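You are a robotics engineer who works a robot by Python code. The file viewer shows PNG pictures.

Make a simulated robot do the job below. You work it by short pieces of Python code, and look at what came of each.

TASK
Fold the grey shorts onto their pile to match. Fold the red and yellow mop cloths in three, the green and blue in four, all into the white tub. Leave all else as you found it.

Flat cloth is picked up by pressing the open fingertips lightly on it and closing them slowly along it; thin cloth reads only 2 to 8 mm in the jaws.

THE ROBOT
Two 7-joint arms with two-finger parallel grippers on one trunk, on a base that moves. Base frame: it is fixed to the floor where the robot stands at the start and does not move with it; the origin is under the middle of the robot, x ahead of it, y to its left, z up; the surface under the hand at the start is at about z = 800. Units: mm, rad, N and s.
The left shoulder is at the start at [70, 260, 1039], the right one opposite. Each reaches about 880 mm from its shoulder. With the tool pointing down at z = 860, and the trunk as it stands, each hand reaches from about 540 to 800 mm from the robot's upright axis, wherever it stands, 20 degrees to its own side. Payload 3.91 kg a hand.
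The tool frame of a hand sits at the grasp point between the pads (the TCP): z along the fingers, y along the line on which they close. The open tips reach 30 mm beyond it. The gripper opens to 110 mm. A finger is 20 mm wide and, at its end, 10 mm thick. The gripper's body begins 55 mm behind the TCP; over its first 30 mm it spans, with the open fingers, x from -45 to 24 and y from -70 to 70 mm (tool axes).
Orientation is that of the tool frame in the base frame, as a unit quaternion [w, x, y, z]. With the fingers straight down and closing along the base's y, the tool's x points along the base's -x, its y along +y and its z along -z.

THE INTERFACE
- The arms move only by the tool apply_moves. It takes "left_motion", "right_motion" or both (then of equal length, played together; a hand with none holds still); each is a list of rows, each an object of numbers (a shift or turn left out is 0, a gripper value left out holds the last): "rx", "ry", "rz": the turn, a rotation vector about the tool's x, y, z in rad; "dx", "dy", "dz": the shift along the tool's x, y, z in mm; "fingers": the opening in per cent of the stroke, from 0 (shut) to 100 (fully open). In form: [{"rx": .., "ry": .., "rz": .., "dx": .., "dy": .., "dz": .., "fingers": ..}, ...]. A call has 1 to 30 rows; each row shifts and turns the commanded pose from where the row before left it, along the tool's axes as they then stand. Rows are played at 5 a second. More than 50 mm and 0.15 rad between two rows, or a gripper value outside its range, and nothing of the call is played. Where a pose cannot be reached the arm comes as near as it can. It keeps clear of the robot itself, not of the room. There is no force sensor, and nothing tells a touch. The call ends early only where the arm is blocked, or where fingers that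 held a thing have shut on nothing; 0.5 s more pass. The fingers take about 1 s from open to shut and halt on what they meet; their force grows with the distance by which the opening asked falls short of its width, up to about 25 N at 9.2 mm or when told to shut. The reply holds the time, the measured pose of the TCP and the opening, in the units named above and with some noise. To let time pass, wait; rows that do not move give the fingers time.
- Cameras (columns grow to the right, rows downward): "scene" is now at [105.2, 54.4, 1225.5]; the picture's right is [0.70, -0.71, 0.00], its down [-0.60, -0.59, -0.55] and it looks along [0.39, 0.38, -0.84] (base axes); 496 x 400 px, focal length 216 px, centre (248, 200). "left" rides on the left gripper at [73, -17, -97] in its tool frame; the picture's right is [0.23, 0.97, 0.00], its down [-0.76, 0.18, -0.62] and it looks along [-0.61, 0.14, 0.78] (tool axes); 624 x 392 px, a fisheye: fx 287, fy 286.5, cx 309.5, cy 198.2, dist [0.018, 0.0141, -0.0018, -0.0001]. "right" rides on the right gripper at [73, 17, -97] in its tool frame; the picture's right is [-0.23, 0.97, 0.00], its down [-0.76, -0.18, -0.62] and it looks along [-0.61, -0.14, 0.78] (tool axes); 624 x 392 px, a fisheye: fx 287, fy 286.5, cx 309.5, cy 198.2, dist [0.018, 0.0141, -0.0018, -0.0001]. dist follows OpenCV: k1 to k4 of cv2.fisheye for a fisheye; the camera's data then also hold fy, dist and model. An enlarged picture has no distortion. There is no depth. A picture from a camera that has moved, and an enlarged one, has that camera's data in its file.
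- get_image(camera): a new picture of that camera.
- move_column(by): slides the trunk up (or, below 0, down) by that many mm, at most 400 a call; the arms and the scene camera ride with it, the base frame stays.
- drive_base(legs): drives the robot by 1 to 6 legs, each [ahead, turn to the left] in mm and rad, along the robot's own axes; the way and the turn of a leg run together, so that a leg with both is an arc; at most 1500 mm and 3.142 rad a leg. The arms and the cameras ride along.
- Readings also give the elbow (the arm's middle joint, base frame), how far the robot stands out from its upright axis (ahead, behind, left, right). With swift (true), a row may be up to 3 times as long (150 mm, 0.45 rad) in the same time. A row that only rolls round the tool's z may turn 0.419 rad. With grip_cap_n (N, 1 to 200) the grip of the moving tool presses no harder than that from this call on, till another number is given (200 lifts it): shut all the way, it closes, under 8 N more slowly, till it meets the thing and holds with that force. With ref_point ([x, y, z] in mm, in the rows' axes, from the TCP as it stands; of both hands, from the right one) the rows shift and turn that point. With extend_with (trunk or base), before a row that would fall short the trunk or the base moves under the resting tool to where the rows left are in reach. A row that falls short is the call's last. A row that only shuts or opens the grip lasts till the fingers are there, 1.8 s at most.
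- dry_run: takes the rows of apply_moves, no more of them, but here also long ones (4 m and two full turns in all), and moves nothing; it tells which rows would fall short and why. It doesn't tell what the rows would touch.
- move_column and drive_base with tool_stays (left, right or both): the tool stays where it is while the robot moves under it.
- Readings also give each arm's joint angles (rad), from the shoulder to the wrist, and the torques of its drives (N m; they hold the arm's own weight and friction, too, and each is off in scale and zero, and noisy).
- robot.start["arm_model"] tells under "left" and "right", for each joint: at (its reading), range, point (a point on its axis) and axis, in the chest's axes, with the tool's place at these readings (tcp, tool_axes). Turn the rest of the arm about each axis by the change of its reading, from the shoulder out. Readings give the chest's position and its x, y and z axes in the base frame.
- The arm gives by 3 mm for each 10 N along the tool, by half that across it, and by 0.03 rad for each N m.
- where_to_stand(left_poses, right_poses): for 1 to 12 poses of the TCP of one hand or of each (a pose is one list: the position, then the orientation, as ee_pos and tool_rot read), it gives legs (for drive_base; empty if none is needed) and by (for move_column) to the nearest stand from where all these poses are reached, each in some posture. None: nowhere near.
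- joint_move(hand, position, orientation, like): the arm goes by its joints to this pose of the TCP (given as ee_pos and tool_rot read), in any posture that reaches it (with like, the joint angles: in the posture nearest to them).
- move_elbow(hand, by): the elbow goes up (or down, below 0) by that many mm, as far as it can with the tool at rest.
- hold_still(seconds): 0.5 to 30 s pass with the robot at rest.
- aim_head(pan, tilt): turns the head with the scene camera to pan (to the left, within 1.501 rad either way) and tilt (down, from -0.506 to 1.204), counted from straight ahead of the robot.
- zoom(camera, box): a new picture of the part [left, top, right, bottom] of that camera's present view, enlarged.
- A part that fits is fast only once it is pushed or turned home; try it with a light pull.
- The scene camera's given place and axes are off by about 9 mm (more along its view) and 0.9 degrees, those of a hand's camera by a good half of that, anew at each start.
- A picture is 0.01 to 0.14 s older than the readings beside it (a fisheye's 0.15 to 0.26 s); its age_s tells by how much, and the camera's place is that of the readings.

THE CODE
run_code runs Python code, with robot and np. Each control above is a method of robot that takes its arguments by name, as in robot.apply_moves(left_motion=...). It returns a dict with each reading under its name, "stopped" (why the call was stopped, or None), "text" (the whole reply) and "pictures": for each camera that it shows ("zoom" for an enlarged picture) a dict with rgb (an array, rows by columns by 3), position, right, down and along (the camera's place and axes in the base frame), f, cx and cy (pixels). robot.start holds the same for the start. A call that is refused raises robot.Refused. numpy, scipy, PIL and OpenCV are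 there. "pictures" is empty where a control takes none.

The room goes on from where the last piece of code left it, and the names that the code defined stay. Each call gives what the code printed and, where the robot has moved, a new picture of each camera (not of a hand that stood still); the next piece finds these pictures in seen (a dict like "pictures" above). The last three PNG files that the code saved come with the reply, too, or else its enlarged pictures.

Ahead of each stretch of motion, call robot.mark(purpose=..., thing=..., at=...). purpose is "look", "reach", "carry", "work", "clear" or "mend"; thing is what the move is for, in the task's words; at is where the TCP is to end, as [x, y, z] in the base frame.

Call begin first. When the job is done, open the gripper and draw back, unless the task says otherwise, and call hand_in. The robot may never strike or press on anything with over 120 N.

Request:
begin()

```text
The code runs in /workdir/runs/start0.
clock: 0.0
left_ee_pos: [354.9, 439.1, 973.8]
left_tool_rot: [0.004, 0.002, 1.0, 0.002]
left_opening: 109.9
left_joint angles: [-0.131, 2.267, 0.311, 2.243, -1.183, 0.592, 2.52]
left_joint torques: [8.92, 12.39, 6.6, -3.87, 0.06, -0.01, 0.0]
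left_elbow: [132.0, 544.0, 1283.0]
right_ee_pos: [457.5, 6.6, 941.4]
right_tool_rot: [0.001, 0.001, 1.0, 0.0]
right_opening: 109.9
right_joint angles: [2.487, -0.147, -2.309, 1.785, -0.518, 0.723, -2.731]
right_joint torques: [17.3, 6.98, 2.34, -4.73, 0.01, -0.04, -0.12]
right_elbow: [312.0, -182.0, 1320.0]
trunk travel left (down, up): [-549.0, 391.0]
robot x, y, heading: [-1.5, 0.5, -0.003]
stands out: [510.0, 280.0, 630.0, 320.0]
chest position: [0.1, 0.2, 1038.5]
chest axes: [[1.0, 0.0, -0.0001], [0.0, 1.0, -0.0002], [0.0001, 0.0002, 1.0]]
head pan, tilt: [0.777, 0.991]
at 0 s; pictures: scene, right, left
```

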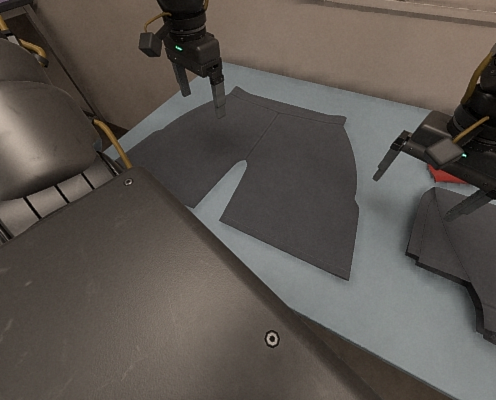

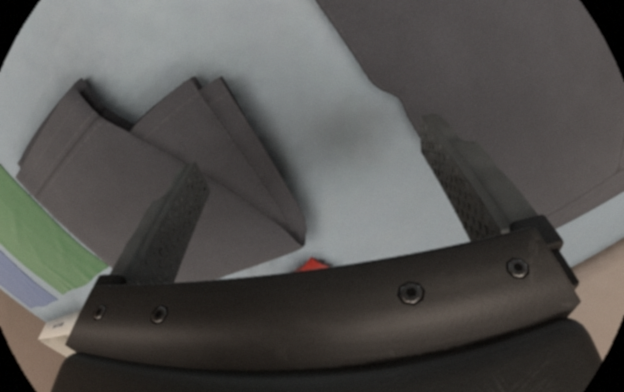

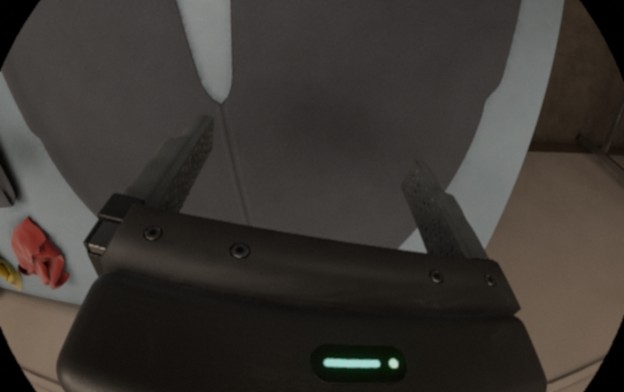

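```python
s=robot.start
print(s.keys())
for k,v in s.items():
    if k not in('pictures','text'): print(k,v)
for k,p in s['pictures'].items():
    print(k,{a:b for a,b in p.items() if a!='rgb'})
print([m for m in dir(robot) if not m.startswith('_')])
```

```text
dict_keys(['stopped', 'text', 'clock', 'left_ee_pos', 'left_tool_rot', 'left_opening', 'left_joint angles', 'left_joint torques', 'left_elbow', 'right_ee_pos', 'right_tool_rot', 'right_opening', 'right_joint angles', 'right_joint torques', 'right_elbow', 'trunk travel left (down, up)', 'robot x, y, heading', 'stands out', 'chest position', 'chest axes', 'head pan, tilt', 'pictures', 'arm_model'])
stopped None
clock 0.0
left_ee_pos [354.9, 439.1, 973.8]
left_tool_rot [0.004, 0.002, 1.0, 0.002]
left_opening 109.9
left_joint angles [-0.131, 2.267, 0.311, 2.243, -1.183, 0.592, 2.52]
left_joint torques [8.92, 12.39, 6.6, -3.87, 0.06, -0.01, 0.0]
left_elbow [132.0, 544.0, 1283.0]
right_ee_pos [457.5, 6.6, 941.4]
right_tool_rot [0.001, 0.001, 1.0, 0.0]
right_opening 109.9
right_joint angles [2.487, -0.147, -2.309, 1.785, -0.518, 0.723, -2.731]
right_joint torques [17.3, 6.98, 2.34, -4.73, 0.01, -0.04, -0.12]
right_elbow [312.0, -182.0, 1320.0]
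trunk travel left (down, up) [-549.0, 391.0]
robot x, y, heading [-1.5, 0.5, -0.003]
stands out [510.0, 280.0, 630.0, 320.0]
chest position [0.1, 0.2, 1038.5]
chest axes [[1.0, 0.0, -0.0001], [0.0, 1.0, -0.0002], [0.0001, 0.0002, 1.0]]
head pan, tilt [0.777, 0.991]
arm_model {'left': {'at': [-0.1302, 2.26718, 0.31032, 2.24292, -1.18281, 0.59236, 2.52026], 'range': [[-1.15192, 2.96706], [-0.40143, 2.56563], [-2.56563, 2.56563], [0.03491, 2.51327], [-1.46608, 1.46608], [-2.00713, 2.00713], [-3.00197, 3.00197]], 'point': [[69.9, 187.6, 0.1], [69.9, 259.9, 0.1], [79.3, 347.0, 72.4], [131.6, 544.1, 244.3], [317.4, 412.5, 189.6], [353.1, 437.9, 125.7], [353.6, 438.1, 70.7]], 'axis': [[0.0, -1.0, -0.0002], [0.9916, 0.0, -0.1297], [-0.0832, -0.767, -0.6362], [0.208, 0.611, -0.7638], [-0.6719, -0.4783, -0.5655], [-0.5794, 0.8151, -0.001], [-0.0077, -0.0042, 1.0]], 'slides': [False, False, False, False, False, False, False], 'tcp': [354.6, 438.7, -64.3], 'tool_axes': [[-1.0, 0.0035, -0.0077], [0.0035, 1.0, 0.0043], [0.0077, 0.0042, -1.0]]}, 'right': {'at': [2.48727, -0.14678, -2.30907, 1.78495, -0.51906, 0.72169, -2.73127], 'range': [[-1.15192, 2.96706], [-0.40143, 2.56563], [-2.56563, 2.56563], [0.03491, 2.51327], [-1.46608, 1.46608], [-2.00713, 2.00713], [-3.00197, 3.00197]], 'point': [[69.9, -188.0, 0.0], [69.9, -260.4, 0.0], [138.2, -243.8, 89.1], [312.2, -182.4, 281.7], [410.0, -14.4, 151.3], [457.0, 6.0, 93.1], [457.1, 6.1, 38.1]], 'axis': [[0.0, -1.0, -0.0002], [0.7935, 0.0001, -0.6085], [0.602, 0.146, 0.785], [-0.6468, 0.6656, 0.3722], [0.6877, 0.2982, 0.6619], [-0.3982, 0.9173, 0.0004], [0.0013, 0.001, -1.0]], 'slides': [False, False, False, False, False, False, False], 'tcp': [457.3, 6.2, -96.9], 'tool_axes': [[-1.0, 0.0009, -0.0013], [0.0009, 1.0, 0.001], [0.0013, 0.001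, -1.0]]}}
scene {'position': array([ 105.2,   54.4, 1225.5]), 'right': array([ 7.012e-01, -7.130e-01,  1.000e-04]), 'down': array([-0.597 , -0.5871, -0.5467]), 'along': array([ 0.3898,  0.3833, -0.8373]), 'f': 216.3, 'cx': 248.0, 'cy': 200.0, 'age_s': 0.125}
right {'position': array([ 384.6,   23.7, 1039. ]), 'right': array([2.271e-01, 9.738e-01, 8.000e-04]), 'down': array([ 0.7603, -0.1778,  0.6248]), 'along': array([ 0.6086, -0.1413, -0.7808]), 'f': 287.0, 'cx': 309.5, 'cy': 198.2, 'fy': 286.5, 'dist': array([ 0.018 ,  0.0141, -0.0018, -0.0001]), 'model': 'fisheye', 'age_s': 0.241}
left {'position': array([ 282.2,  422.4, 1070. ]), 'right': array([-0.2245,  0.9744,  0.0016]), 'down': array([0.7569, 0.1734, 0.6301]), 'along': array([ 0.6138,  0.1427, -0.7765]), 'f': 287.0, 'cx': 309.5, 'cy': 198.2, 'fy': 286.5, 'dist': array([ 0.018 ,  0.0141, -0.0018, -0.0001]), 'model': 'fisheye', 'age_s': 0.179}
['Refused', 'start']
at 0 s; pictures: none, as the robot has not moved
```

```python
from PIL import Image
import cv2, pickle, os
def save(p,name,scale=2):
    im=Image.fromarray(p['rgb']) if isinstance(p,dict) else Image.fromarray(p)
    if scale!=1: im=im.resize((int(im.width*scale),int(im.height*scale)),Image.LANCZOS)
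    im.save(name)
P={}
P['s0']=robot.start['pictures']['scene'];P['l0']=robot.start['pictures']['left'];P['r0']=robot.start['pictures']['right']
robot.mark(purpose='look',thing='table with cloths and tub',at=[457,7,941])
r=robot.aim_head(pan=-0.55,tilt=0.85)
print(r['text'])
P['s1']=robot.get_image(camera='scene')['pictures']['scene']
save(P['s1'],'a.png')
print(os.getcwd())
```

```text
clock: 1.9
left_ee_pos: [354.9, 439.1, 973.8]
left_tool_rot: [0.004, 0.002, 1.0, 0.002]
left_opening: 109.9
left_joint angles: [-0.131, 2.267, 0.311, 2.243, -1.183, 0.592, 2.52]
left_joint torques: [8.94, 12.38, 6.55, -3.92, 0.07, -0.02, 0.0]
left_elbow: [132.0, 544.0, 1283.0]
right_ee_pos: [457.5, 6.6, 941.4]
right_tool_rot: [0.001, 0.001, 1.0, 0.0]
right_opening: 109.9
right_joint angles: [2.487, -0.147, -2.309, 1.785, -0.518, 0.723, -2.731]
right_joint torques: [17.48, 6.81, 2.4, -4.8, 0.05, -0.04, -0.14]
right_elbow: [312.0, -182.0, 1320.0]
trunk travel left (down, up): [-549.0, 391.0]
robot x, y, heading: [-1.5, 0.5, -0.003]
stands out: [510.0, 280.0, 630.0, 320.0]
chest position: [0.1, 0.2, 1038.5]
chest axes: [[1.0, 0.0, -0.0001], [0.0, 1.0, -0.0002], [0.0001, 0.0002, 1.0]]
head pan, tilt: [-0.55, 0.85]
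/workdir/runs/start0
at 2 s; pictures: scene, a.png
```

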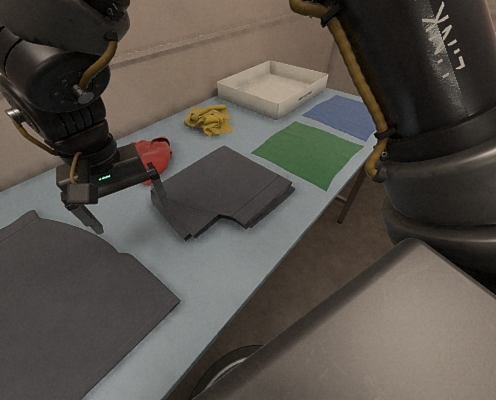

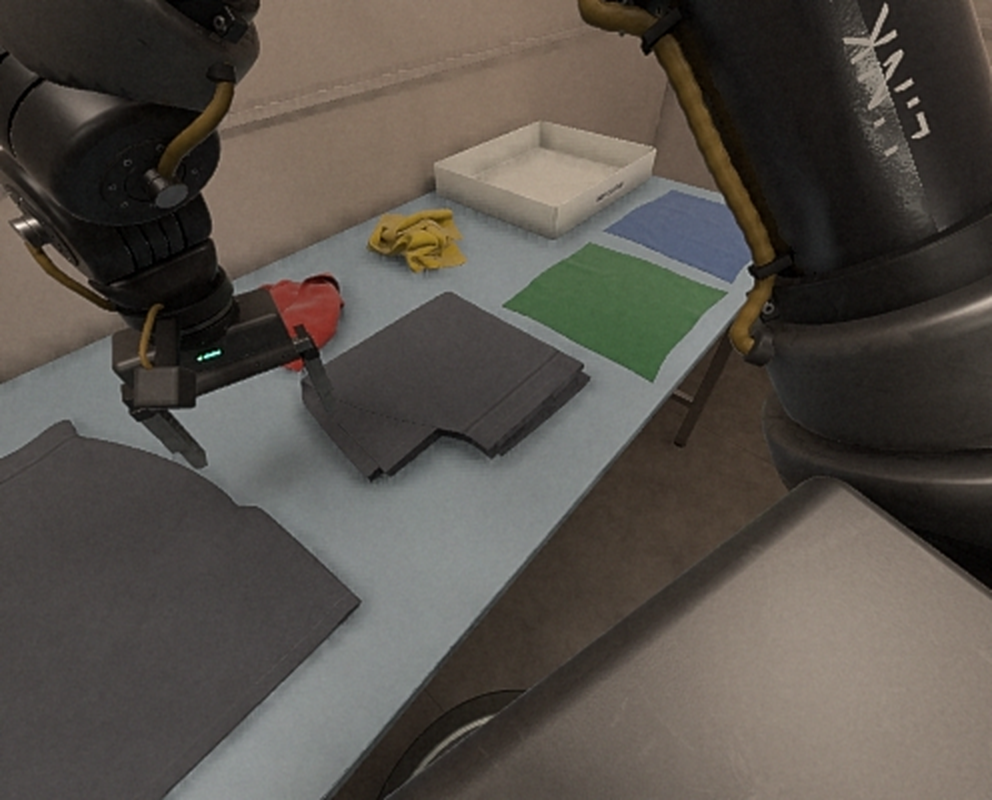

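```python
def proj(p,X):
    X=np.asarray(X,float); d=X-p['position']
    x=d@p['right']; y=d@p['down']; z=d@p['along']
    if p.get('model')=='fisheye':
        r=np.hypot(x,y)+1e-9; th=np.arctan2(r,z); k=p['dist']
        td=th*(1+k[0]*th**2+k[1]*th**4+k[2]*th**6+k[3]*th**8)
        u=p['cx']+p['f']*td*x/r; v=p['cy']+p['fy']*td*y/r
        bad=th>1.35
    else:
        zz=np.where(z>1,z,1)
        u=p['cx']+p['f']*x/zz; v=p['cy']+p.get('fy',p['f'])*y/zz; bad=z<=1
    return np.stack([np.where(bad,-1e4,u),np.where(bad,-1e4,v)],-1)
def ray(p,u,v):
    a=(u-p['cx'])/p['f']; b=(v-p['cy'])/p.get('fy',p['f'])
    if p.get('model')=='fisheye':
        td=np.hypot(a,b); th=td; k=p['dist']
        for _ in range(20): th=td/(1+k[0]*th**2+k[1]*th**4+k[2]*th**6+k[3]*th**8)
        d=np.array([np.sin(th)*a/max(td,1e-9),np.sin(th)*b/max(td,1e-9),np.cos(th)])
    else: d=np.array([a,b,1.])
    d=d[0]*p['right']+d[1]*p['down']+d[2]*p['along']
    return d/np.linalg.norm(d)
def bp(p,u,v,z=800):
    d=ray(p,u,v); t=(z-p['position'][2])/d[2]
    return p['position']+t*d
def tri(obs):
    A=np.zeros((3,3));b=np.zeros(3)
    for p,u,v in obs:
        d=ray(p,u,v); M=np.eye(3)-np.outer(d,d); A+=M; b+=M@p['position']
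    X=np.linalg.solve(A,b)
    return X,[np.round(proj(p,X)-[u,v],1) for p,u,v in obs]
def ortho(p,x0,x1,y0,y1,z=800,s=1.5,grid=50,gain=1.0,name=None):
    # up = +x, left = +y
    H=int((x1-x0)*s);W=int((y1-y0)*s)
    xs=x1-(np.arange(H)+.5)/s; ys=y1-(np.arange(W)+.5)/s
    X=np.stack(list(np.meshgrid(xs,ys,indexing='ij'))+[np.full((H,W),z)],-1)
    uv=proj(p,X).astype(np.float32)
    im=cv2.remap(p['rgb'],uv[...,0],uv[...,1],cv2.INTER_CUBIC)
    im=np.clip(im*gain,0,255).astype(np.uint8)
    if grid:
        ov=im.copy()
        for x in range(int(np.ceil(x0/grid))*grid,int(x1)+1,grid):
            r=int((x1-x)*s); cv2.line(ov,(0,r),(W,r),(255,255,0),1)
        for y in range(int(np.ceil(y0/grid))*grid,int(y1)+1,grid):
            c=int((y1-y)*s); cv2.line(ov,(c,0),(c,H),(255,255,0),1)
        im=cv2.addWeighted(ov,.22,im,.78,0)
        for x in range(int(np.ceil(x0/grid))*grid,int(x1)+1,grid):
            r=int((x1-x)*s); cv2.putText(im,str(x),(2,r-2),0,.38,(255,255,255),1)
        for y in range(int(np.ceil(y0/grid))*grid,int(y1)+1,grid):
            c=int((y1-y)*s); cv2.putText(im,str(y),(c+2,10),0,.38,(255,255,255),1)
    if name: Image.fromarray(im).save(name)
    return im
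def zoom(cam,box):
    return robot.zoom(camera=cam,box=[int(b) for b in box])['pictures']['zoom']
P['z1']=zoom('scene',[130,120,310,265])
print({a:b for a,b in P['z1'].items() if a!='rgb'},P['z1']['rgb'].shape)
save(P['z1'],'a.png',1)
_=ortho(P['s1'],150,1000,-1400,400,s=.8,grid=100,name='b.png')
_=ortho(P['s0'],100,800,-200,800,s=1.2,grid=50,name='c.png')
```

```text
{'position': array([ 124. ,  -45. , 1237.2]), 'right': array([-5.229e-01, -8.524e-01,  3.000e-04]), 'down': array([-0.6407,  0.3929, -0.6596]), 'along': array([ 0.5621, -0.3451, -0.7516]), 'f': 596.1, 'cx': 325.2, 'cy': 220.7, 'age_s': 0.11} (400, 496, 3)
at 2 s; pictures: a.png, b.png, c.png
```

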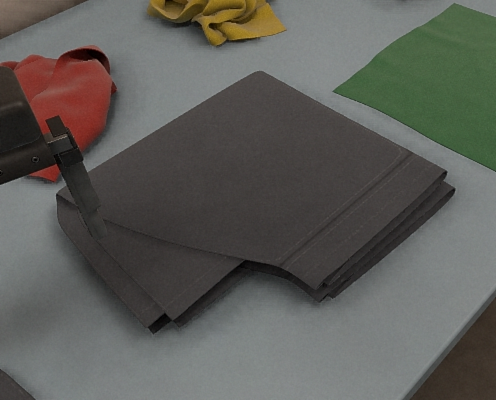

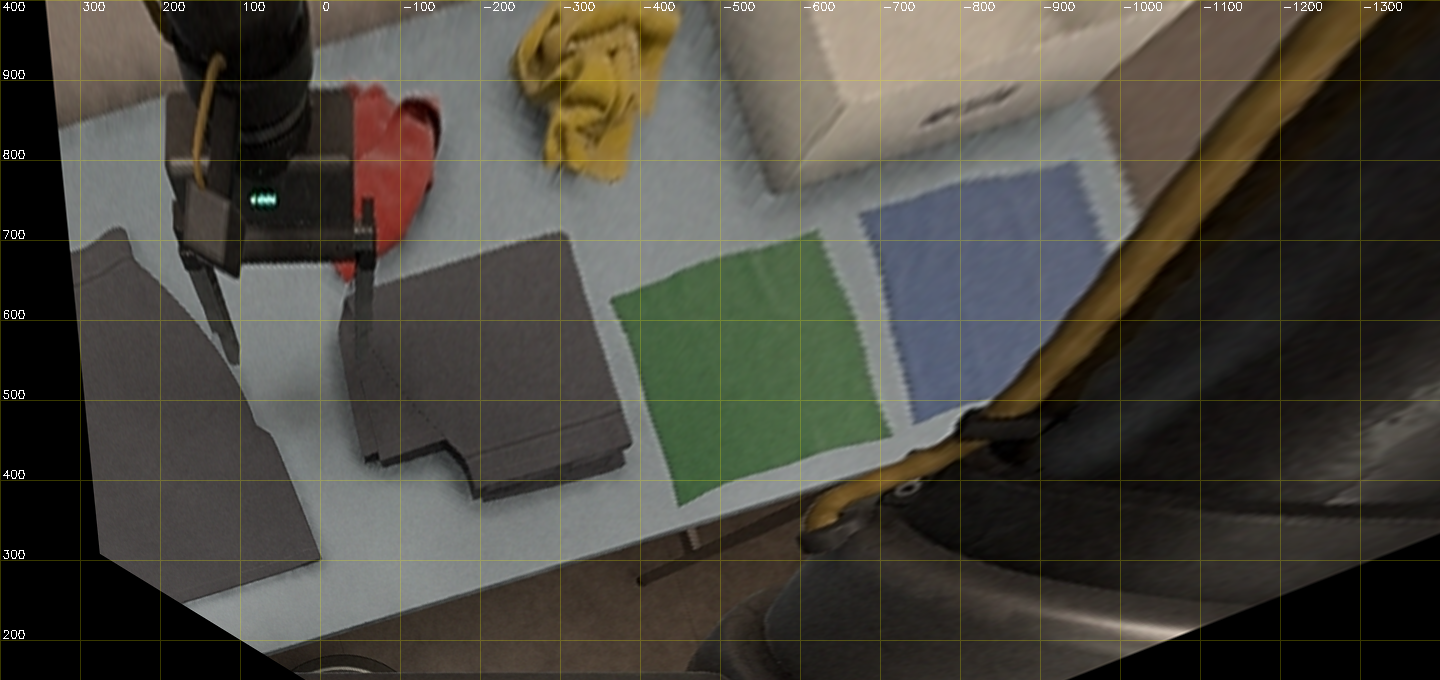

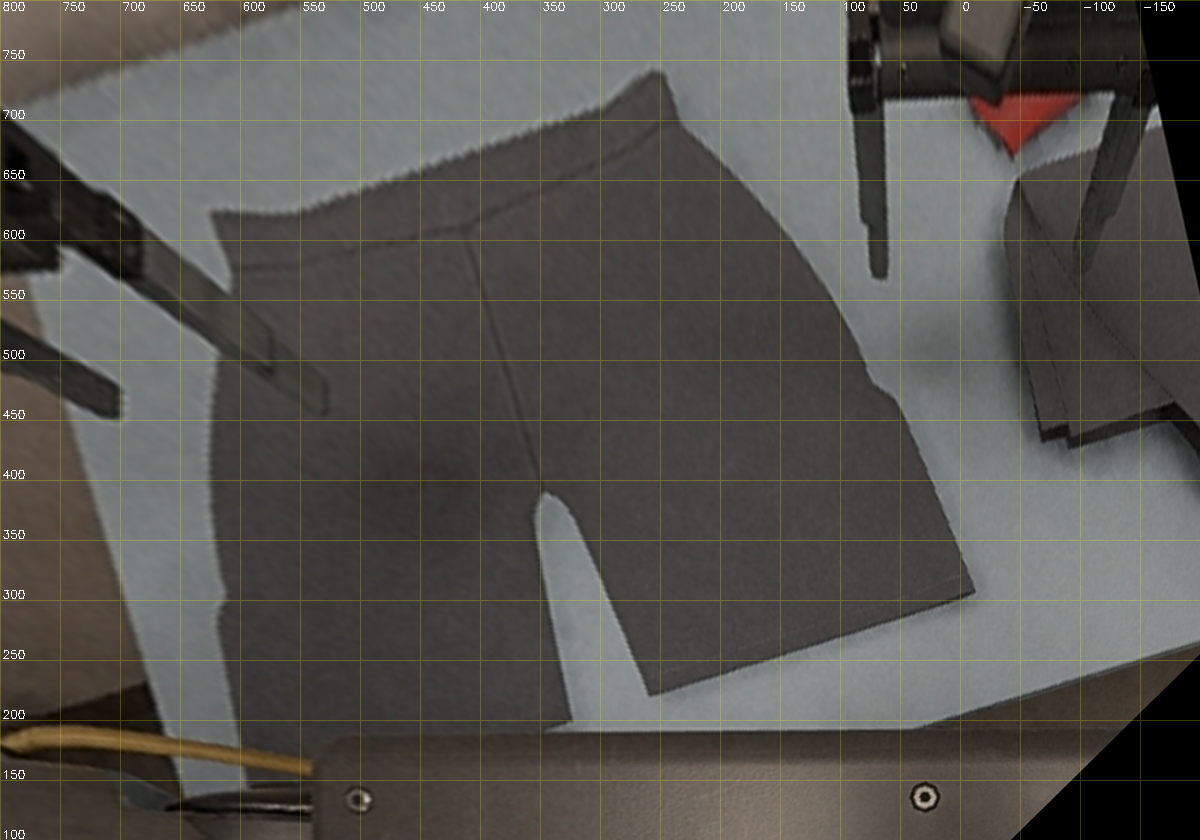

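```python
P['z2']=zoom('scene',[160,190,240,255])
P['z3']=zoom('scene',[225,170,305,235])
P['z4']=zoom('scene',[140,150,220,215])
for k,n in zip(['z2','z3','z4'],'abc'):
    im=np.clip(P[k]['rgb']*1.7,0,255).astype(np.uint8); save(im,n+'.png',2)
```

```text
at 2 s; pictures: a.png, b.png, c.png
```

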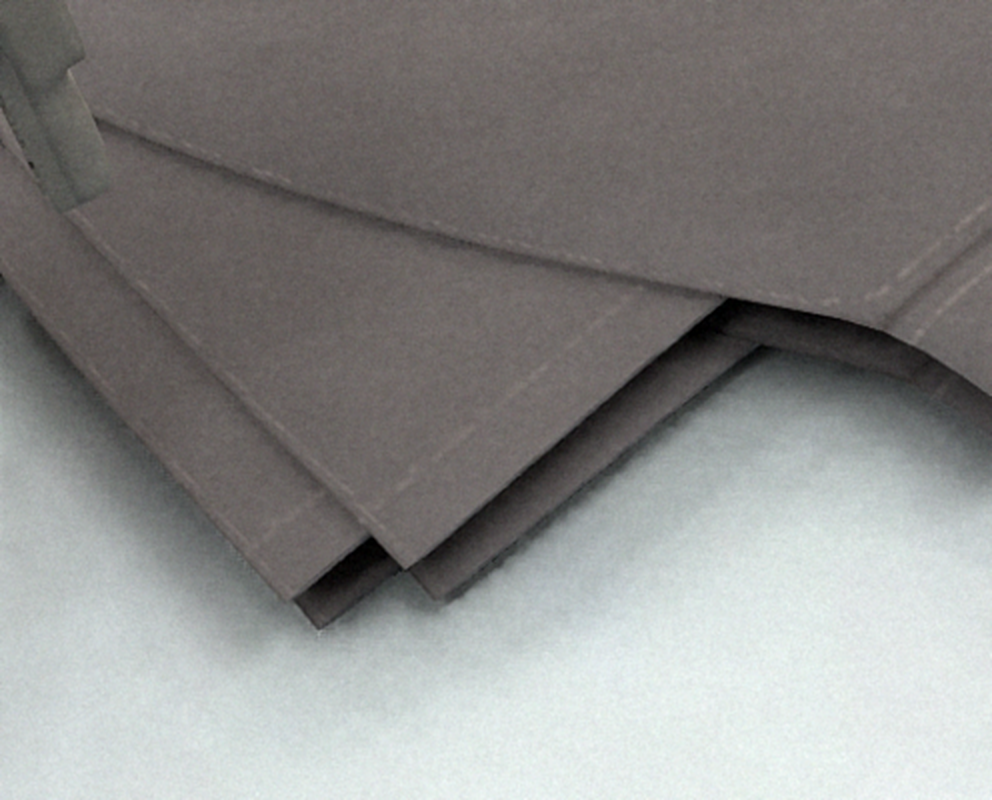

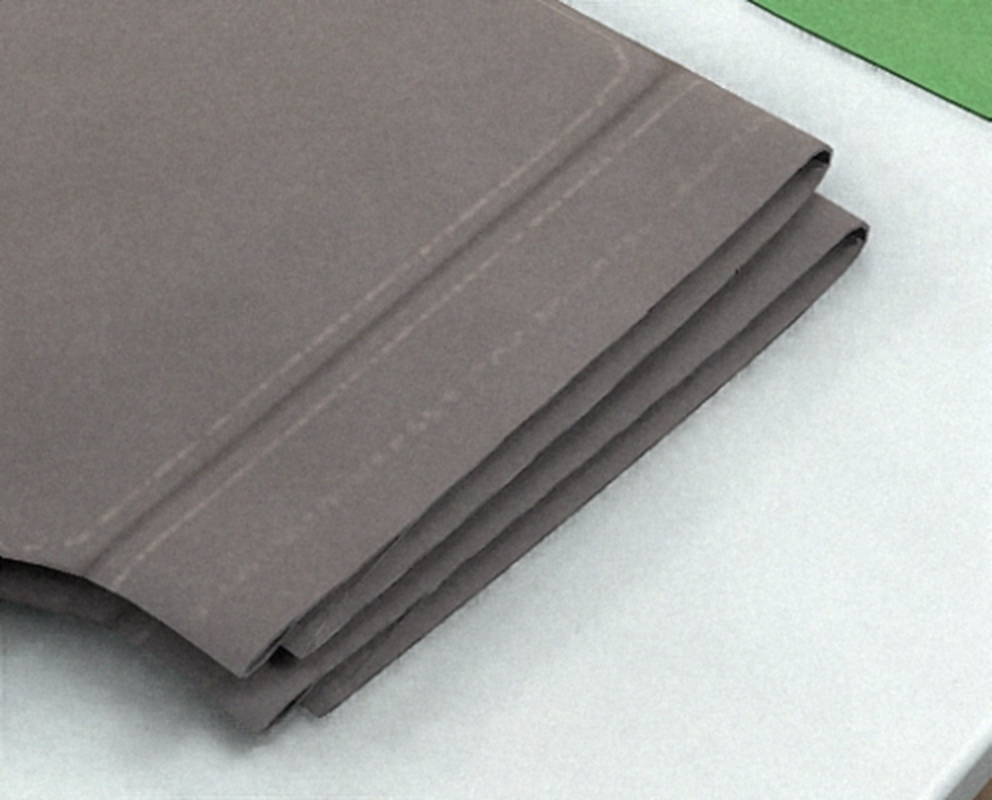

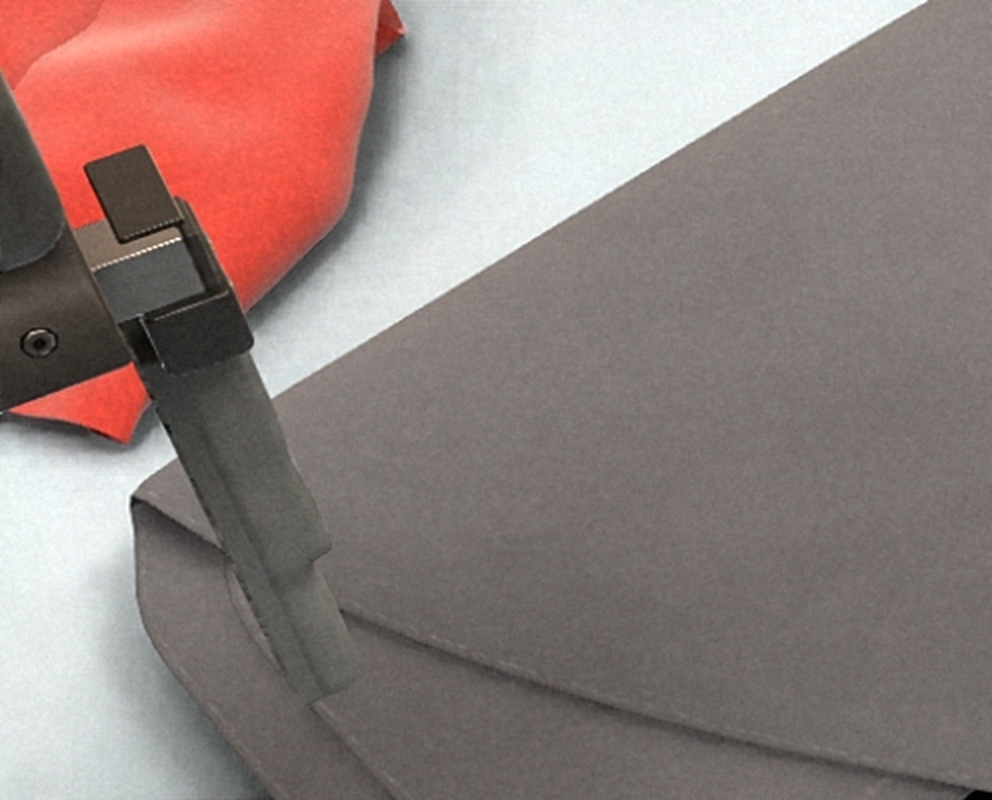

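```python
import time
print(os.cpu_count())
from scipy.spatial.transform import Rotation as Rot
from scipy.optimize import least_squares
AM=robot.start['arm_model']
def rodr(a,t):
    K=np.array([[0,-a[2],a[1]],[a[2],0,-a[0]],[-a[1],a[0],0]]); return np.eye(3)+np.sin(t)*K+(1-np.cos(t))*K@K
_A={h:dict(ax=[np.array(a)/np.linalg.norm(a) for a in AM[h]['axis']],pt=np.array(AM[h]['point']),at=np.array(AM[h]['at']),rg=np.array(AM[h]['range']),tcp=np.array(AM[h]['tcp']),R=Rot.from_matrix(np.array(AM[h]['tool_axes']).T).as_matrix()) for h in('left','right')}
def fk(h,q,full=False):
    m=_A[h];R=np.eye(3);t=np.zeros(3);pts=[];axs=[]
    for i in range(7):
        pts.append(R@m['pt'][i]+t);axs.append(R@m['ax'][i])
        Ri=rodr(m['ax'][i],q[i]-m['at'][i]); ti=m['pt'][i]-Ri@m['pt'][i]
        t=R@ti+t;R=R@Ri
    p=R@m['tcp']+t;Rt=R@m['R']
    return (p,Rt,np.array(pts),np.array(axs)) if full else (p,Rt)
def ik(h,p,R,q0,n=60,marg=0.03):
    rg=_A[h]['rg'];lo=rg[:,0]+marg;hi=rg[:,1]-marg;q=np.clip(np.array(q0,float),lo,hi)
    for it in range(n):
        pp,RR,pts,axs=fk(h,q,True)
        e=np.r_[(p-pp)/300,Rot.from_matrix(R@RR.T).as_rotvec()]
        if np.linalg.norm(e)<1e-3: return q,True
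        J=np.r_[np.cross(axs,pp-pts).T/300,axs.T]
        free=np.ones(7,bool)
        for _ in range(3):
            Jf=J*free; dq=Jf.T@np.linalg.solve(Jf@Jf.T+2e-3*np.eye(6),e)
            b=((q<=lo+1e-6)&(dq<0))|((q>=hi-1e-6)&(dq>0))
            if not b.any():break
            free&=~b
        m=np.abs(dq).max()
        if m>.3:dq*=.3/m
        q=np.clip(q+dq,lo,hi)
    return q,np.linalg.norm(e)<5e-3
for h in('left','right'):
    p,R,pts,axs=fk(h,np.zeros(7),True);print(h,np.round(p),np.round(R,2),np.round(pts),np.round(axs,2),sep='\n')
P['z5']=zoom('scene',[120,80,250,185])
P['z6']=zoom('scene',[200,50,390,200])
save(P['z5'],'a.png',2);save(P['z6'],'b.png',2)
```

```text
2
left
[  70.  260. -878.]
[[-1.  0.  0.]
 [ 0.  1.  0.]
 [-0.  0. -1.]]
[[  70.  188.    0.]
 [  70.  260.    0.]
 [  70.  260. -113.]
 [ 101.  260. -378.]
 [  70.  260. -610.]
 [  70.  260. -688.]
 [  70.  260. -743.]]
[[ 0. -1. -0.]
 [ 1. -0.  0.]
 [-0. -0.  1.]
 [-0. -1. -0.]
 [ 1. -0.  0.]
 [-0. -1. -0.]
 [-0. -0.  1.]]
right
[  70. -260. -878.]
[[-1.  0.  0.]
 [ 0.  1.  0.]
 [-0.  0. -1.]]
[[  70. -188.    0.]
 [  70. -260.   -0.]
 [  70. -260. -114.]
 [ 101. -260. -378.]
 [  70. -260. -610.]
 [  70. -260. -688.]
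 [  70. -260. -743.]]
[[ 0. -1. -0.]
 [-1. -0. -0.]
 [ 0.  0. -1.]
 [-0. -1. -0.]
 [-1.  0. -0.]
 [-0. -1. -0.]
 [ 0.  0. -1.]]
at 2 s; pictures: a.png, b.png
```

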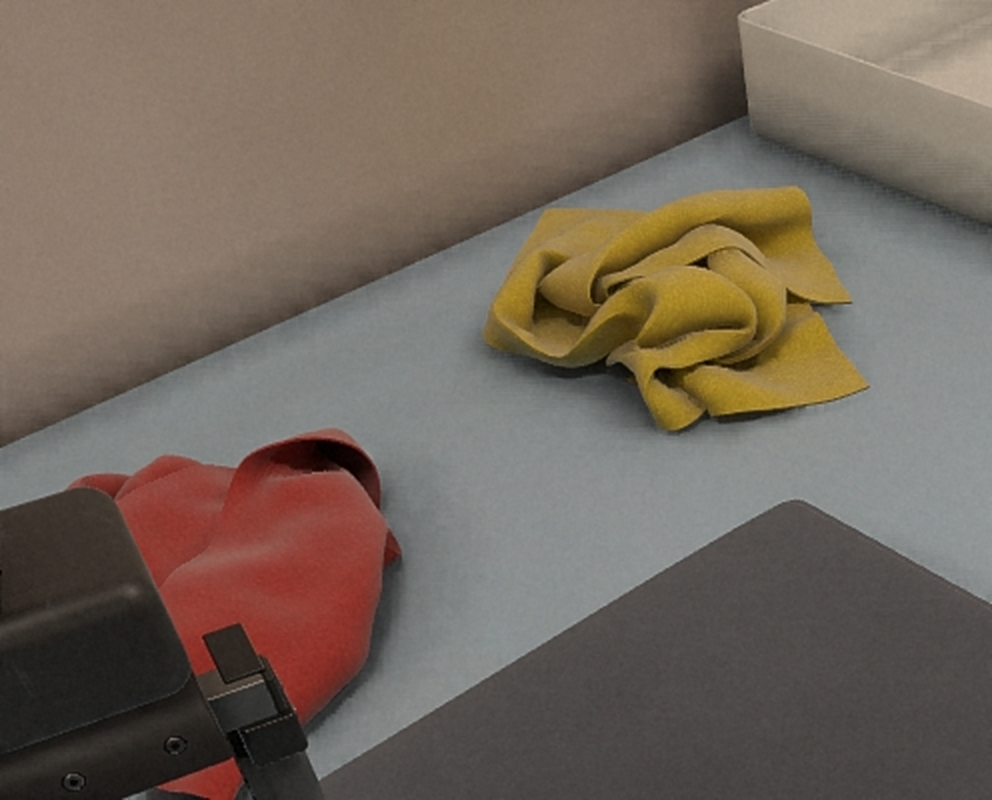

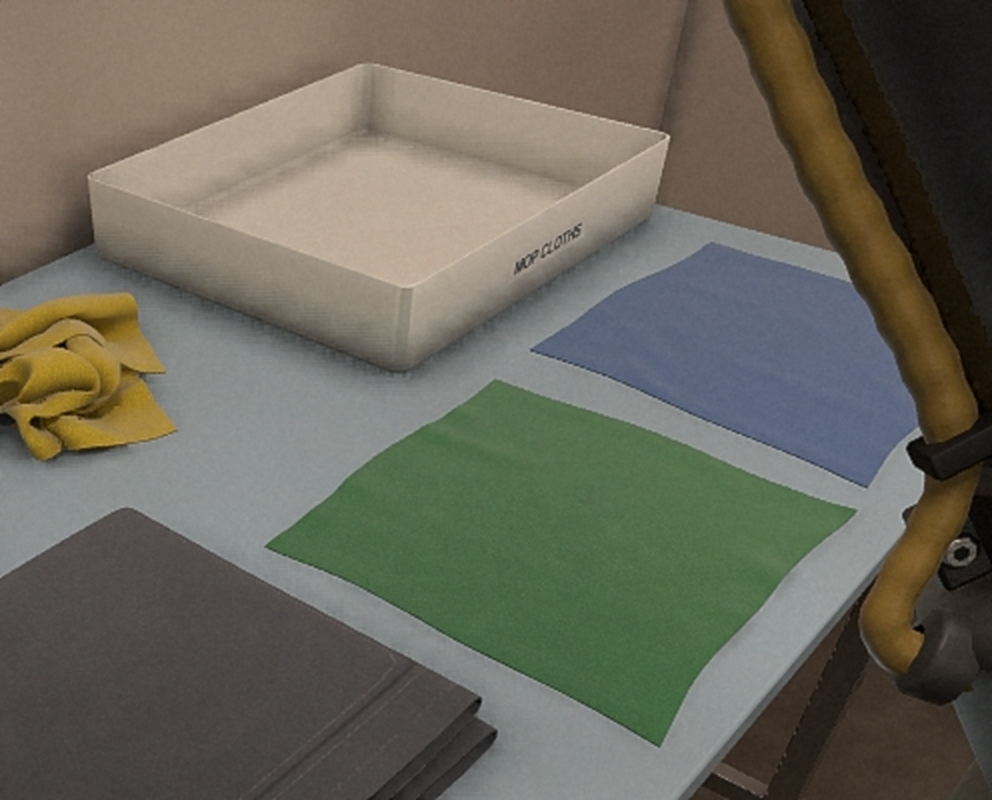

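```python
R0=np.array([[-1,0,0],[0,1,0],[0,0,-1.]])
def Rz(a): return rodr([0,0,1.],a)
rng=np.random.default_rng(0)
def ikall(h,p,R,tries=8,seeds=()):
    rg=_A[h]['rg'];out=[]
    for i in range(tries+len(seeds)):
        q0=seeds[i] if i<len(seeds) else rg[:,0]+rng.random(7)*(rg[:,1]-rg[:,0])
        q,ok=ik(h,p,R,q0,n=40)
        if ok: return q
    return None
t=time.time()
for dz in(-210,-330,-450):
    print('left hand, TCP z rel chest',dz)
    seed=[_A['left']['at']]
    for x in range(800,199,-75):
        row=''
        for y in range(700,-401,-100):
            q=ikall('left',np.array([x,y,dz]),R0,tries=4,seeds=seed[-1:])
            if q is not None: seed.append(q)
            row+=' #' if q is not None else ' .'
        print(x,row)
print('y from 700 to -400',time.time()-t)
```

```text
left hand, TCP z rel chest -210
800  . . . . . . . . . . . .
725  . . . # . # # . . . . .
650  . # # # # # # # . . . .
575  # # # # # . . # . . . .
500  # # # # # # # # # . . .
425  # # # # # . . . . . . .
350  # # # # . . . . . . . .
275  # # # . . . . . . . . .
200  # # . . . . . . . . . .
left hand, TCP z rel chest -330
800  . . . . . . . . . . . .
725  . . . # # # # . . . . .
650  . # # # # # # # . . . .
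575  # # # # # . # # . . . .
500  # # # # # # . # . . . .
425  # # # # # . # # # . . .
350  # # # # # . # # # . . .
275  # # # . . . . # . . . .
200  # # # . . . . . . . . .
left hand, TCP z rel chest -450
800  . . . . . . . . . . . .
725  . . . . . . . . . . . .
650  . . # # # # # # . . . .
575  . # # # # # # # . . . .
500  # # # # # # # # # . . .
425  # # # # # # . # # . . .
350  # # . # # . . . # . . .
275  # # # # # . # # # . . .
200  # # # # # # # # . . . .
y from 700 to -400 9.109564781188965
at 2 s; pictures: none, as the robot has not moved
```

```python
def brodr(a,t):
    K=np.array([[0,-a[2],a[1]],[a[2],0,-a[0]],[-a[1],a[0],0]]); K2=K@K
    return np.eye(3)+np.sin(t)[:,None,None]*K+(1-np.cos(t))[:,None,None]*K2
def bfk(h,q):
    m=_A[h];N=len(q);R=np.tile(np.eye(3),(N,1,1));t=np.zeros((N,3));pts=np.zeros((N,7,3));axs=np.zeros((N,7,3))
    for i in range(7):
        pts[:,i]=R@m['pt'][i]+t;axs[:,i]=R@m['ax'][i]
        Ri=brodr(m['ax'][i],q[:,i]-m['at'][i]); ti=m['pt'][i]-Ri@m['pt'][i]
        t=np.einsum('nij,nj->ni',R,ti)+t;R=R@Ri
    return R@m['tcp']+t,R@m['R'],pts,axs
def bik(h,p,R,q0,n=45,marg=0.05):
    rg=_A[h]['rg'];lo=rg[:,0]+marg;hi=rg[:,1]-marg;q=np.clip(q0,lo,hi)
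    for it in range(n):
        pp,RR,pts,axs=bfk(h,q)
        e=np.c_[(p-pp)/300,Rot.from_matrix(R@RR.transpose(0,2,1)).as_rotvec()]
        J=np.concatenate([np.cross(axs,pp[:,None]-pts)/300,axs],2).transpose(0,2,1)
        free=np.ones(q.shape,bool)
        for _ in range(2):
            Jf=J*free[:,None]; dq=(Jf.transpose(0,2,1)@np.linalg.solve(Jf@Jf.transpose(0,2,1)+1e-3*np.eye(6),e[...,None]))[...,0]
            free&=~(((q<=lo+1e-6)&(dq<0))|((q>=hi-1e-6)&(dq>0)))
        m=np.abs(dq).max(1,keepdims=True)
        q=np.clip(q+dq*np.minimum(1,.4/(m+1e-9)),lo,hi)
    return q,np.linalg.norm(e,axis=1)<4e-3
def reach(h,ps,Rs,K=24):
    ps=np.array(ps,float);N=len(ps);rg=_A[h]['rg']
    Rs=np.array(Rs); 
    if Rs.ndim==2:Rs=np.tile(Rs,(N,1,1))
    q0=rg[:,0]+rng.random((N*K,7))*(rg[:,1]-rg[:,0])
    q,ok=bik(h,np.repeat(ps,K,0),np.repeat(Rs,K,0),q0)
    return q.reshape(N,K,7),ok.reshape(N,K)
t=time.time()
xs=list(range(800,199,-75));ys=list(range(700,-401,-100))
for dz in(-210,-330,-450):
    print('left hand, TCP z rel chest',dz,' A: q3>-1.57.. branch, B: other')
    ps=[[x,y,dz] for x in xs for y in ys]
    q,ok=reach('left',ps,R0,K=40)
    for i,x in enumerate(xs):
        row=''
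        for j,y in enumerate(ys):
            k=i*len(ys)+j;qq=q[k][ok[k]]
            a=(qq[:,1]>1.57).any();b=(qq[:,1]<=1.57).any()
            row+=' '+('A' if a else '.')+('B' if b else '.')
        print(x,row)
print('y from 700 to -400',time.time()-t)
```

```text
left hand, TCP z rel chest -210  A: q3>-1.57.. branch, B: other
800  .. .. .. .. .. .. .. .. .. .. .. ..
725  .. .. .. .B .B .B .B .. .. .. .. ..
650  .. .B .B .B .B .B .B .B .. .. .. ..
575  .B AB AB AB .B .B .B .B .. .. .. ..
500  AB AB AB AB AB .B .B .B .B .. .. ..
425  AB AB AB AB .. .. .B .B .B .. .. ..
350  AB AB AB AB .. .. .B .B .B .. .. ..
275  AB AB AB .. .. .. .. .B .. .. .. ..
200  AB AB .. .. .. .. .. .. .. .. .. ..
left hand, TCP z rel chest -330  A: q3>-1.57.. branch, B: other
800  .. .. .. .. .. .. .. .. .. .. .. ..
725  .. .. .. .B .B .B .B .. .. .. .. ..
650  .. .B .B .B .B .B .B .B .. .. .. ..
575  .B .B .B .B .B .B .B .B .. .. .. ..
500  .B AB AB AB .B .B .. .B .B .. .. ..
425  AB AB AB AB .B .. .B .B .B .. .. ..
350  AB AB AB AB .B .B .B .B .B .. .. ..
275  AB AB AB .. .. .. .B .B .. .. .. ..
200  AB AB AB .. .. .. .. .. .. .. .. ..
left hand, TCP z rel chest -450  A: q3>-1.57.. branch, B: other
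800  .. .. .. .. .. .. .. .. .. .. .. ..
725  .. .. .. .. .. .. .. .. .. .. .. ..
650  .. .. .B .B .B .B .B .B .. .. .. ..
575  .. .B .B .B .B .B .B .B .. .. .. ..
500  .B .B .B .B .B .B .B .B .. .. .. ..
425  .B .B .B .B .B .B .. .B .B .. .. ..
350  .B .B .B .B .B .. .B .. .B .. .. ..
275  AB AB .B .B .B .B .B .B .B .. .. ..
200  AB AB AB .B .B .B .B .B .. .. .. ..
y from 700 to -400 2.785320997238159
at 2 s; pictures: none, as the robot has not moved
```

```python
def Ry(a): return rodr([0,1.,0],a)
def Rx(a): return rodr([1.,0,0],a)
xs=list(range(850,199,-50));ys=list(range(600,-401,-100))
for dz in(-300,-400,-500,-580):
    rows=['%4d'%x for x in xs]
    for lean in(0,.26,.52):
        ps=[[x,y,dz] for x in xs for y in ys]
        q,ok=reach('left',ps,Ry(-lean)@R0,K=30)
        for i,x in enumerate(xs):
            row='  |'
            for j,y in enumerate(ys):
                k=i*len(ys)+j;qq=q[k][ok[k]]
                a=(np.abs(qq[:,2])<1.5).any()
                row+=' '+('#' if a else ('o' if len(qq) else '.'))
            rows[i]+=row
    print('dz',dz,'lean 0,15,30; y 600..-400');print('\n'.join(rows))
```

```text
dz -300 lean 0,15,30; y 600..-400
 850  | . . . . . . . . . . .  | . . . . . . . . . . .  | . . . . . . . . . . .
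 800  | . . . . . . . . . . .  | . . . . . . . . . . .  | . . # # # # . . . . .
 750  | . . . # # . . . . . .  | . # # # # # . . . . .  | # # # # # # # . . . .
 700  | . # # # # # . . . . .  | # # # # # # # . . . .  | # # # # # # # # . . .
 650  | # # o o o o # . . . .  | # # # # # # # . . . .  | # # # # # # # # . . .
 600  | # o o o o o o . . . .  | # # # # o o # o . . .  | # # # # # # # # . . .
 550  | o # o o o o o . . . .  | # # # o o . o # . . .  | # # # # # # # # . . .
 500  | # # # o o . o . . . .  | # # # o . o . o . . .  | # # # # . o o # . . .
 450  | # # # o . o o o . . .  | # # # o . o o o . . .  | # # # # o o o . . . .
 400  | # # # . . o o o . . .  | # # # o o o o o . . .  | # # # . . o o . . . .
 350  | # # # o o o o o . . .  | # # # . . o o . . . .  | # # . . . . . . . . .
 300  | # # . . . o o . . . .  | # # . . . . o . . . .  | # # . . . . . . . . .
 250  | # # . . . . o . . . .  | # # . . . . . . . . .  | # . . . . . . . . . .
 200  | # # . . . . . . . . .  | # . . . . . . . . . .  | # . . . . . . . . . .
dz -400 lean 0,15,30; y 600..-400
 850  | . . . . . . . . . . .  | . . . . . . . . . . .  | . . . . . . . . . . .
 800  | . . . . . . . . . . .  | . . . . . . . . . . .  | . . # # # . . . . . .
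 750  | . . . . . . . . . . .  | . . # # # # . . . . .  | . # # # # # # . . . .
 700  | . . # # # # . . . . .  | . # # # # # # . . . .  | # # # # # # # . . . .
 650  | . # # # # # # . . . .  | # # # # # # # . . . .  | # # # # # # # # . . .
 600  | # # # # # # # . . . .  | # # # # # # # # . . .  | # # # # # # # # . . .
 550  | # # # o o o # . . . .  | # # # # # # # # . . .  | # # # # # # # # . . .
 500  | # # # o o o o o . . .  | # # # # # # # # . . .  | # # # # # # # # . . .
 450  | # # # o o . o . . . .  | # # # # # # # # . . .  | # # # # # # # # . . .
 400  | # # # o . o o o . . .  | # # # o o o o # . . .  | # # # # # # # # # . .
 350  | # # o o . o o o . . .  | # # # # # o o . . . .  | # # # # # # # # # . .
 300  | # # # o o o o o . . .  | # # # . . o o . . . .  | # # # . . # . . # . .
 250  | # # # . . . o . . . .  | # # . . . . . . . . .  | # # . . . . . . . . .
 200  | # # . . . . o . . . .  | # # . . . . . . . . .  | # # . . . . . . . . .
dz -500 lean 0,15,30; y 600..-400
 850  | . . . . . . . . . . .  | . . . . . . . . . . .  | . . . . . . . . . . .
 800  | . . . . . . . . . . .  | . . . . . . . . . . .  | . . . . . . . . . . .
 750  | . . . . . . . . . . .  | . . . . . . . . . . .  | . . # # # . . . . . .
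 700  | . . . . . . . . . . .  | . . # # # # . . . . .  | . # # # # # # . . . .
 650  | . . # # # # . . . . .  | . # # # # # # . . . .  | # # # # # # # . . . .
 600  | . # # # # # # . . . .  | # # # # # # # . . . .  | # # # # # # # # . . .
 550  | # # # # # # # . . . .  | # # # # # # # # . . .  | # # # # # # # # . . .
 500  | # # # # # # # . . . .  | # # # # # # # # . . .  | # # # # # # # # . . .
 450  | # # # # # # # # . . .  | # # # # # # # # . . .  | # # # # # # # # . . .
 400  | # # # # # # # # . . .  | # # # # # # # # . . .  | # # # # # # # # # . .
 350  | # # # # # # # # . . .  | # # # # # # # # . . .  | # # # # # # # # o . .
 300  | # # # # # # # # . . .  | # # # # # # # # # . .  | # # # # # # # # o . .
 250  | # # # # # # # # . . .  | # # # # # # o # # . .  | # # # # # # # # o . .
 200  | # # # # # # o # . . .  | # # # # # # # # # . .  | # # # # # # # o . . .
dz -580 lean 0,15,30; y 600..-400
 850  | . . . . . . . . . . .  | . . . . . . . . . . .  | . . . . . . . . . . .
 800  | . . . . . . . . . . .  | . . . . . . . . . . .  | . . . . . . . . . . .
 750  | . . . . . . . . . . .  | . . . . . . . . . . .  | . . . . . . . . . . .
 700  | . . . . . . . . . . .  | . . . . . . . . . . .  | . . # # # . . . . . .
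 650  | . . . . . . . . . . .  | . . # # # # . . . . .  | . # # # # # # . . . .
 600  | . . # # # # . . . . .  | . # # # # # # . . . .  | # # # # # # # . . . .
 550  | . # # # # # # . . . .  | # # # # # # # . . . .  | # # # # # # # # . . .
 500  | # # # # # # # . . . .  | # # # # # # # # . . .  | # # # # # # # # . . .
 450  | # # # # # # # # . . .  | # # # # # # # # . . .  | # # # # # # # # . . .
 400  | # # # # # # # # . . .  | # # # # # # # # . . .  | # # # # # # # # . . .
 350  | # # # # # # # # . . .  | # # # # # # # # . . .  | # # # # # # # # . . .
 300  | # # # # # # # # . . .  | # # # # # # # # . . .  | # # # # # # # # . . .
 250  | # # # # # # # # . . .  | # # # # # # # # o . .  | # # # # # # # # . . .
 200  | # # # # # # # # . . .  | # # # # # # # # o . .  | # # # # # # # # . . .
at 2 s; pictures: none, as the robot has not moved
```

```python
xs=list(range(750,199,-50));ys=list(range(300,-451,-50))
for dz in(-200,-400,-500):
    rows=['%4d'%x for x in xs]
    for yaw in(0,-.785,-1.57,-2.36):
        ps=[[x,y,dz] for x in xs for y in ys]
        q,ok=reach('left',ps,Rz(yaw)@Ry(-.3)@R0,K=24)
        for i,x in enumerate(xs):
            row='  |'
            for j,y in enumerate(ys):
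                k=i*len(ys)+j;qq=q[k][ok[k]]
                a=(np.abs(qq[:,2])<1.9).any()
                row+=('#' if a else ('o' if len(qq) else '.'))
            rows[i]+=row
    print('dz',dz,'lean 17, yaw 0,-45,-90,-135; y 300..-450');print('\n'.join(rows))
```

```text
dz -200 lean 17, yaw 0,-45,-90,-135; y 300..-450
 750  |#######.........  |#######.........  |#####...........  |................
 700  |#######.........  |########........  |########........  |..####..........
 650  |#o######........  |#########.......  |########o.......  |.ooooo#.........
 600  |o########.......  |##########......  |#########.......  |ooo##ooo........
 550  |##..oooo........  |##########......  |#########o......  |o########.......
 500  |#...o####.......  |##########......  |###########.....  |###o######......
 450  |..o##o.#o.......  |##########......  |###########.....  |##########......
 400  |...o#oo##.......  |#..o#oo###......  |#########oo.....  |########o#......
 350  |......o#........  |................  |#...#######.....  |##########......
 300  |......#.........  |.......#........  |......##o#......  |....o#####......
 250  |................  |.......#........  |.......###......  |......####......
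 200  |................  |................  |................  |.......o#.......
dz -400 lean 17, yaw 0,-45,-90,-135; y 300..-450
 750  |#####...........  |#####...........  |................  |................
 700  |#######.........  |########........  |######..........  |................
 650  |########........  |#########.......  |########........  |#####...........
 600  |#########.......  |#########.......  |#########.......  |#######.........
 550  |#########.......  |##########......  |#######o##......  |########........
 500  |#########.......  |##########......  |##########......  |##o######.......
 450  |##########......  |##o#######......  |###########.....  |##o#######......
 400  |###o#o####......  |##########......  |###########.....  |##########......
 350  |####.ooo.#......  |###########.....  |#####oo####.....  |##########......
 300  |...#.o..........  |#..########.....  |#####o#####.....  |##########......
 250  |................  |.....######.....  |#...o######.....  |##########......
 200  |................  |......#####.....  |.....######.....  |....oo#oo#......
dz -500 lean 17, yaw 0,-45,-90,-135; y 300..-450
 750  |................  |................  |................  |................
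 700  |######..........  |######..........  |................  |................
 650  |########........  |########........  |######..........  |................
 600  |########........  |#########.......  |########........  |#######.........
 550  |#########.......  |##########......  |#########.......  |########........
 500  |##########......  |##########......  |##########......  |########........
 450  |##########......  |###########.....  |##########......  |########o.......
 400  |##########......  |###########.....  |###########.....  |##########......
 350  |##########......  |###########.....  |###########.....  |##########......
 300  |###########.....  |###########.....  |###########.....  |##########......
 250  |###########.....  |###########.....  |###########.....  |##########......
 200  |###########.....  |############....  |###########.....  |##########......
at 2 s; pictures: none, as the robot has not moved
```

```python
def brief(r,j=False):
    print('t',r['clock'],'stopped',r['stopped'])
    for h in('left','right'):
        print(h,r[h+'_ee_pos'],r[h+'_tool_rot'],'open',r[h+'_opening'],'elbow',r[h+'_elbow'])
        if j: print('   q',r[h+'_joint angles'],'tau',r[h+'_joint torques'])
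    print('base',r['robot x, y, heading'],'chest',r['chest position'],'head',r['head pan, tilt'],'out',r['stands out'])
robot.mark(purpose='look',thing='grey shorts and the room beside the table',at=[457,7,1151])
r=robot.move_column(by=210);brief(r)
P['s2']=robot.get_image(camera='scene')['pictures']['scene']
P['l2']=robot.get_image(camera='left')['pictures']['left']
P['r2']=robot.get_image(camera='right')['pictures']['right']
r=robot.aim_head(pan=-1.45,tilt=0.75)
P['s3']=robot.get_image(camera='scene')['pictures']['scene']
r=robot.aim_head(pan=0.6,tilt=1.0)
P['s4']=robot.get_image(camera='scene')['pictures']['scene']
save(P['s2'],'a.png');save(P['s3'],'b.png');save(P['s4'],'c.png')
```

```text
t 5.1 stopped None
left [354.9, 439.5, 1182.8] [0.004, 0.002, 1.0, 0.002] open 109.9 elbow [132.0, 545.0, 1492.0]
right [457.8, 6.9, 1151.1] [0.001, 0.001, 1.0, 0.0] open 109.9 elbow [313.0, -182.0, 1530.0]
base [-1.5, 0.5, -0.003] chest [0.2, 0.3, 1248.3] head [-0.55, 0.85] out [510.0, 280.0, 630.0, 320.0]
at 9 s; pictures: scene, right, left, a.png, b.png, c.png
```

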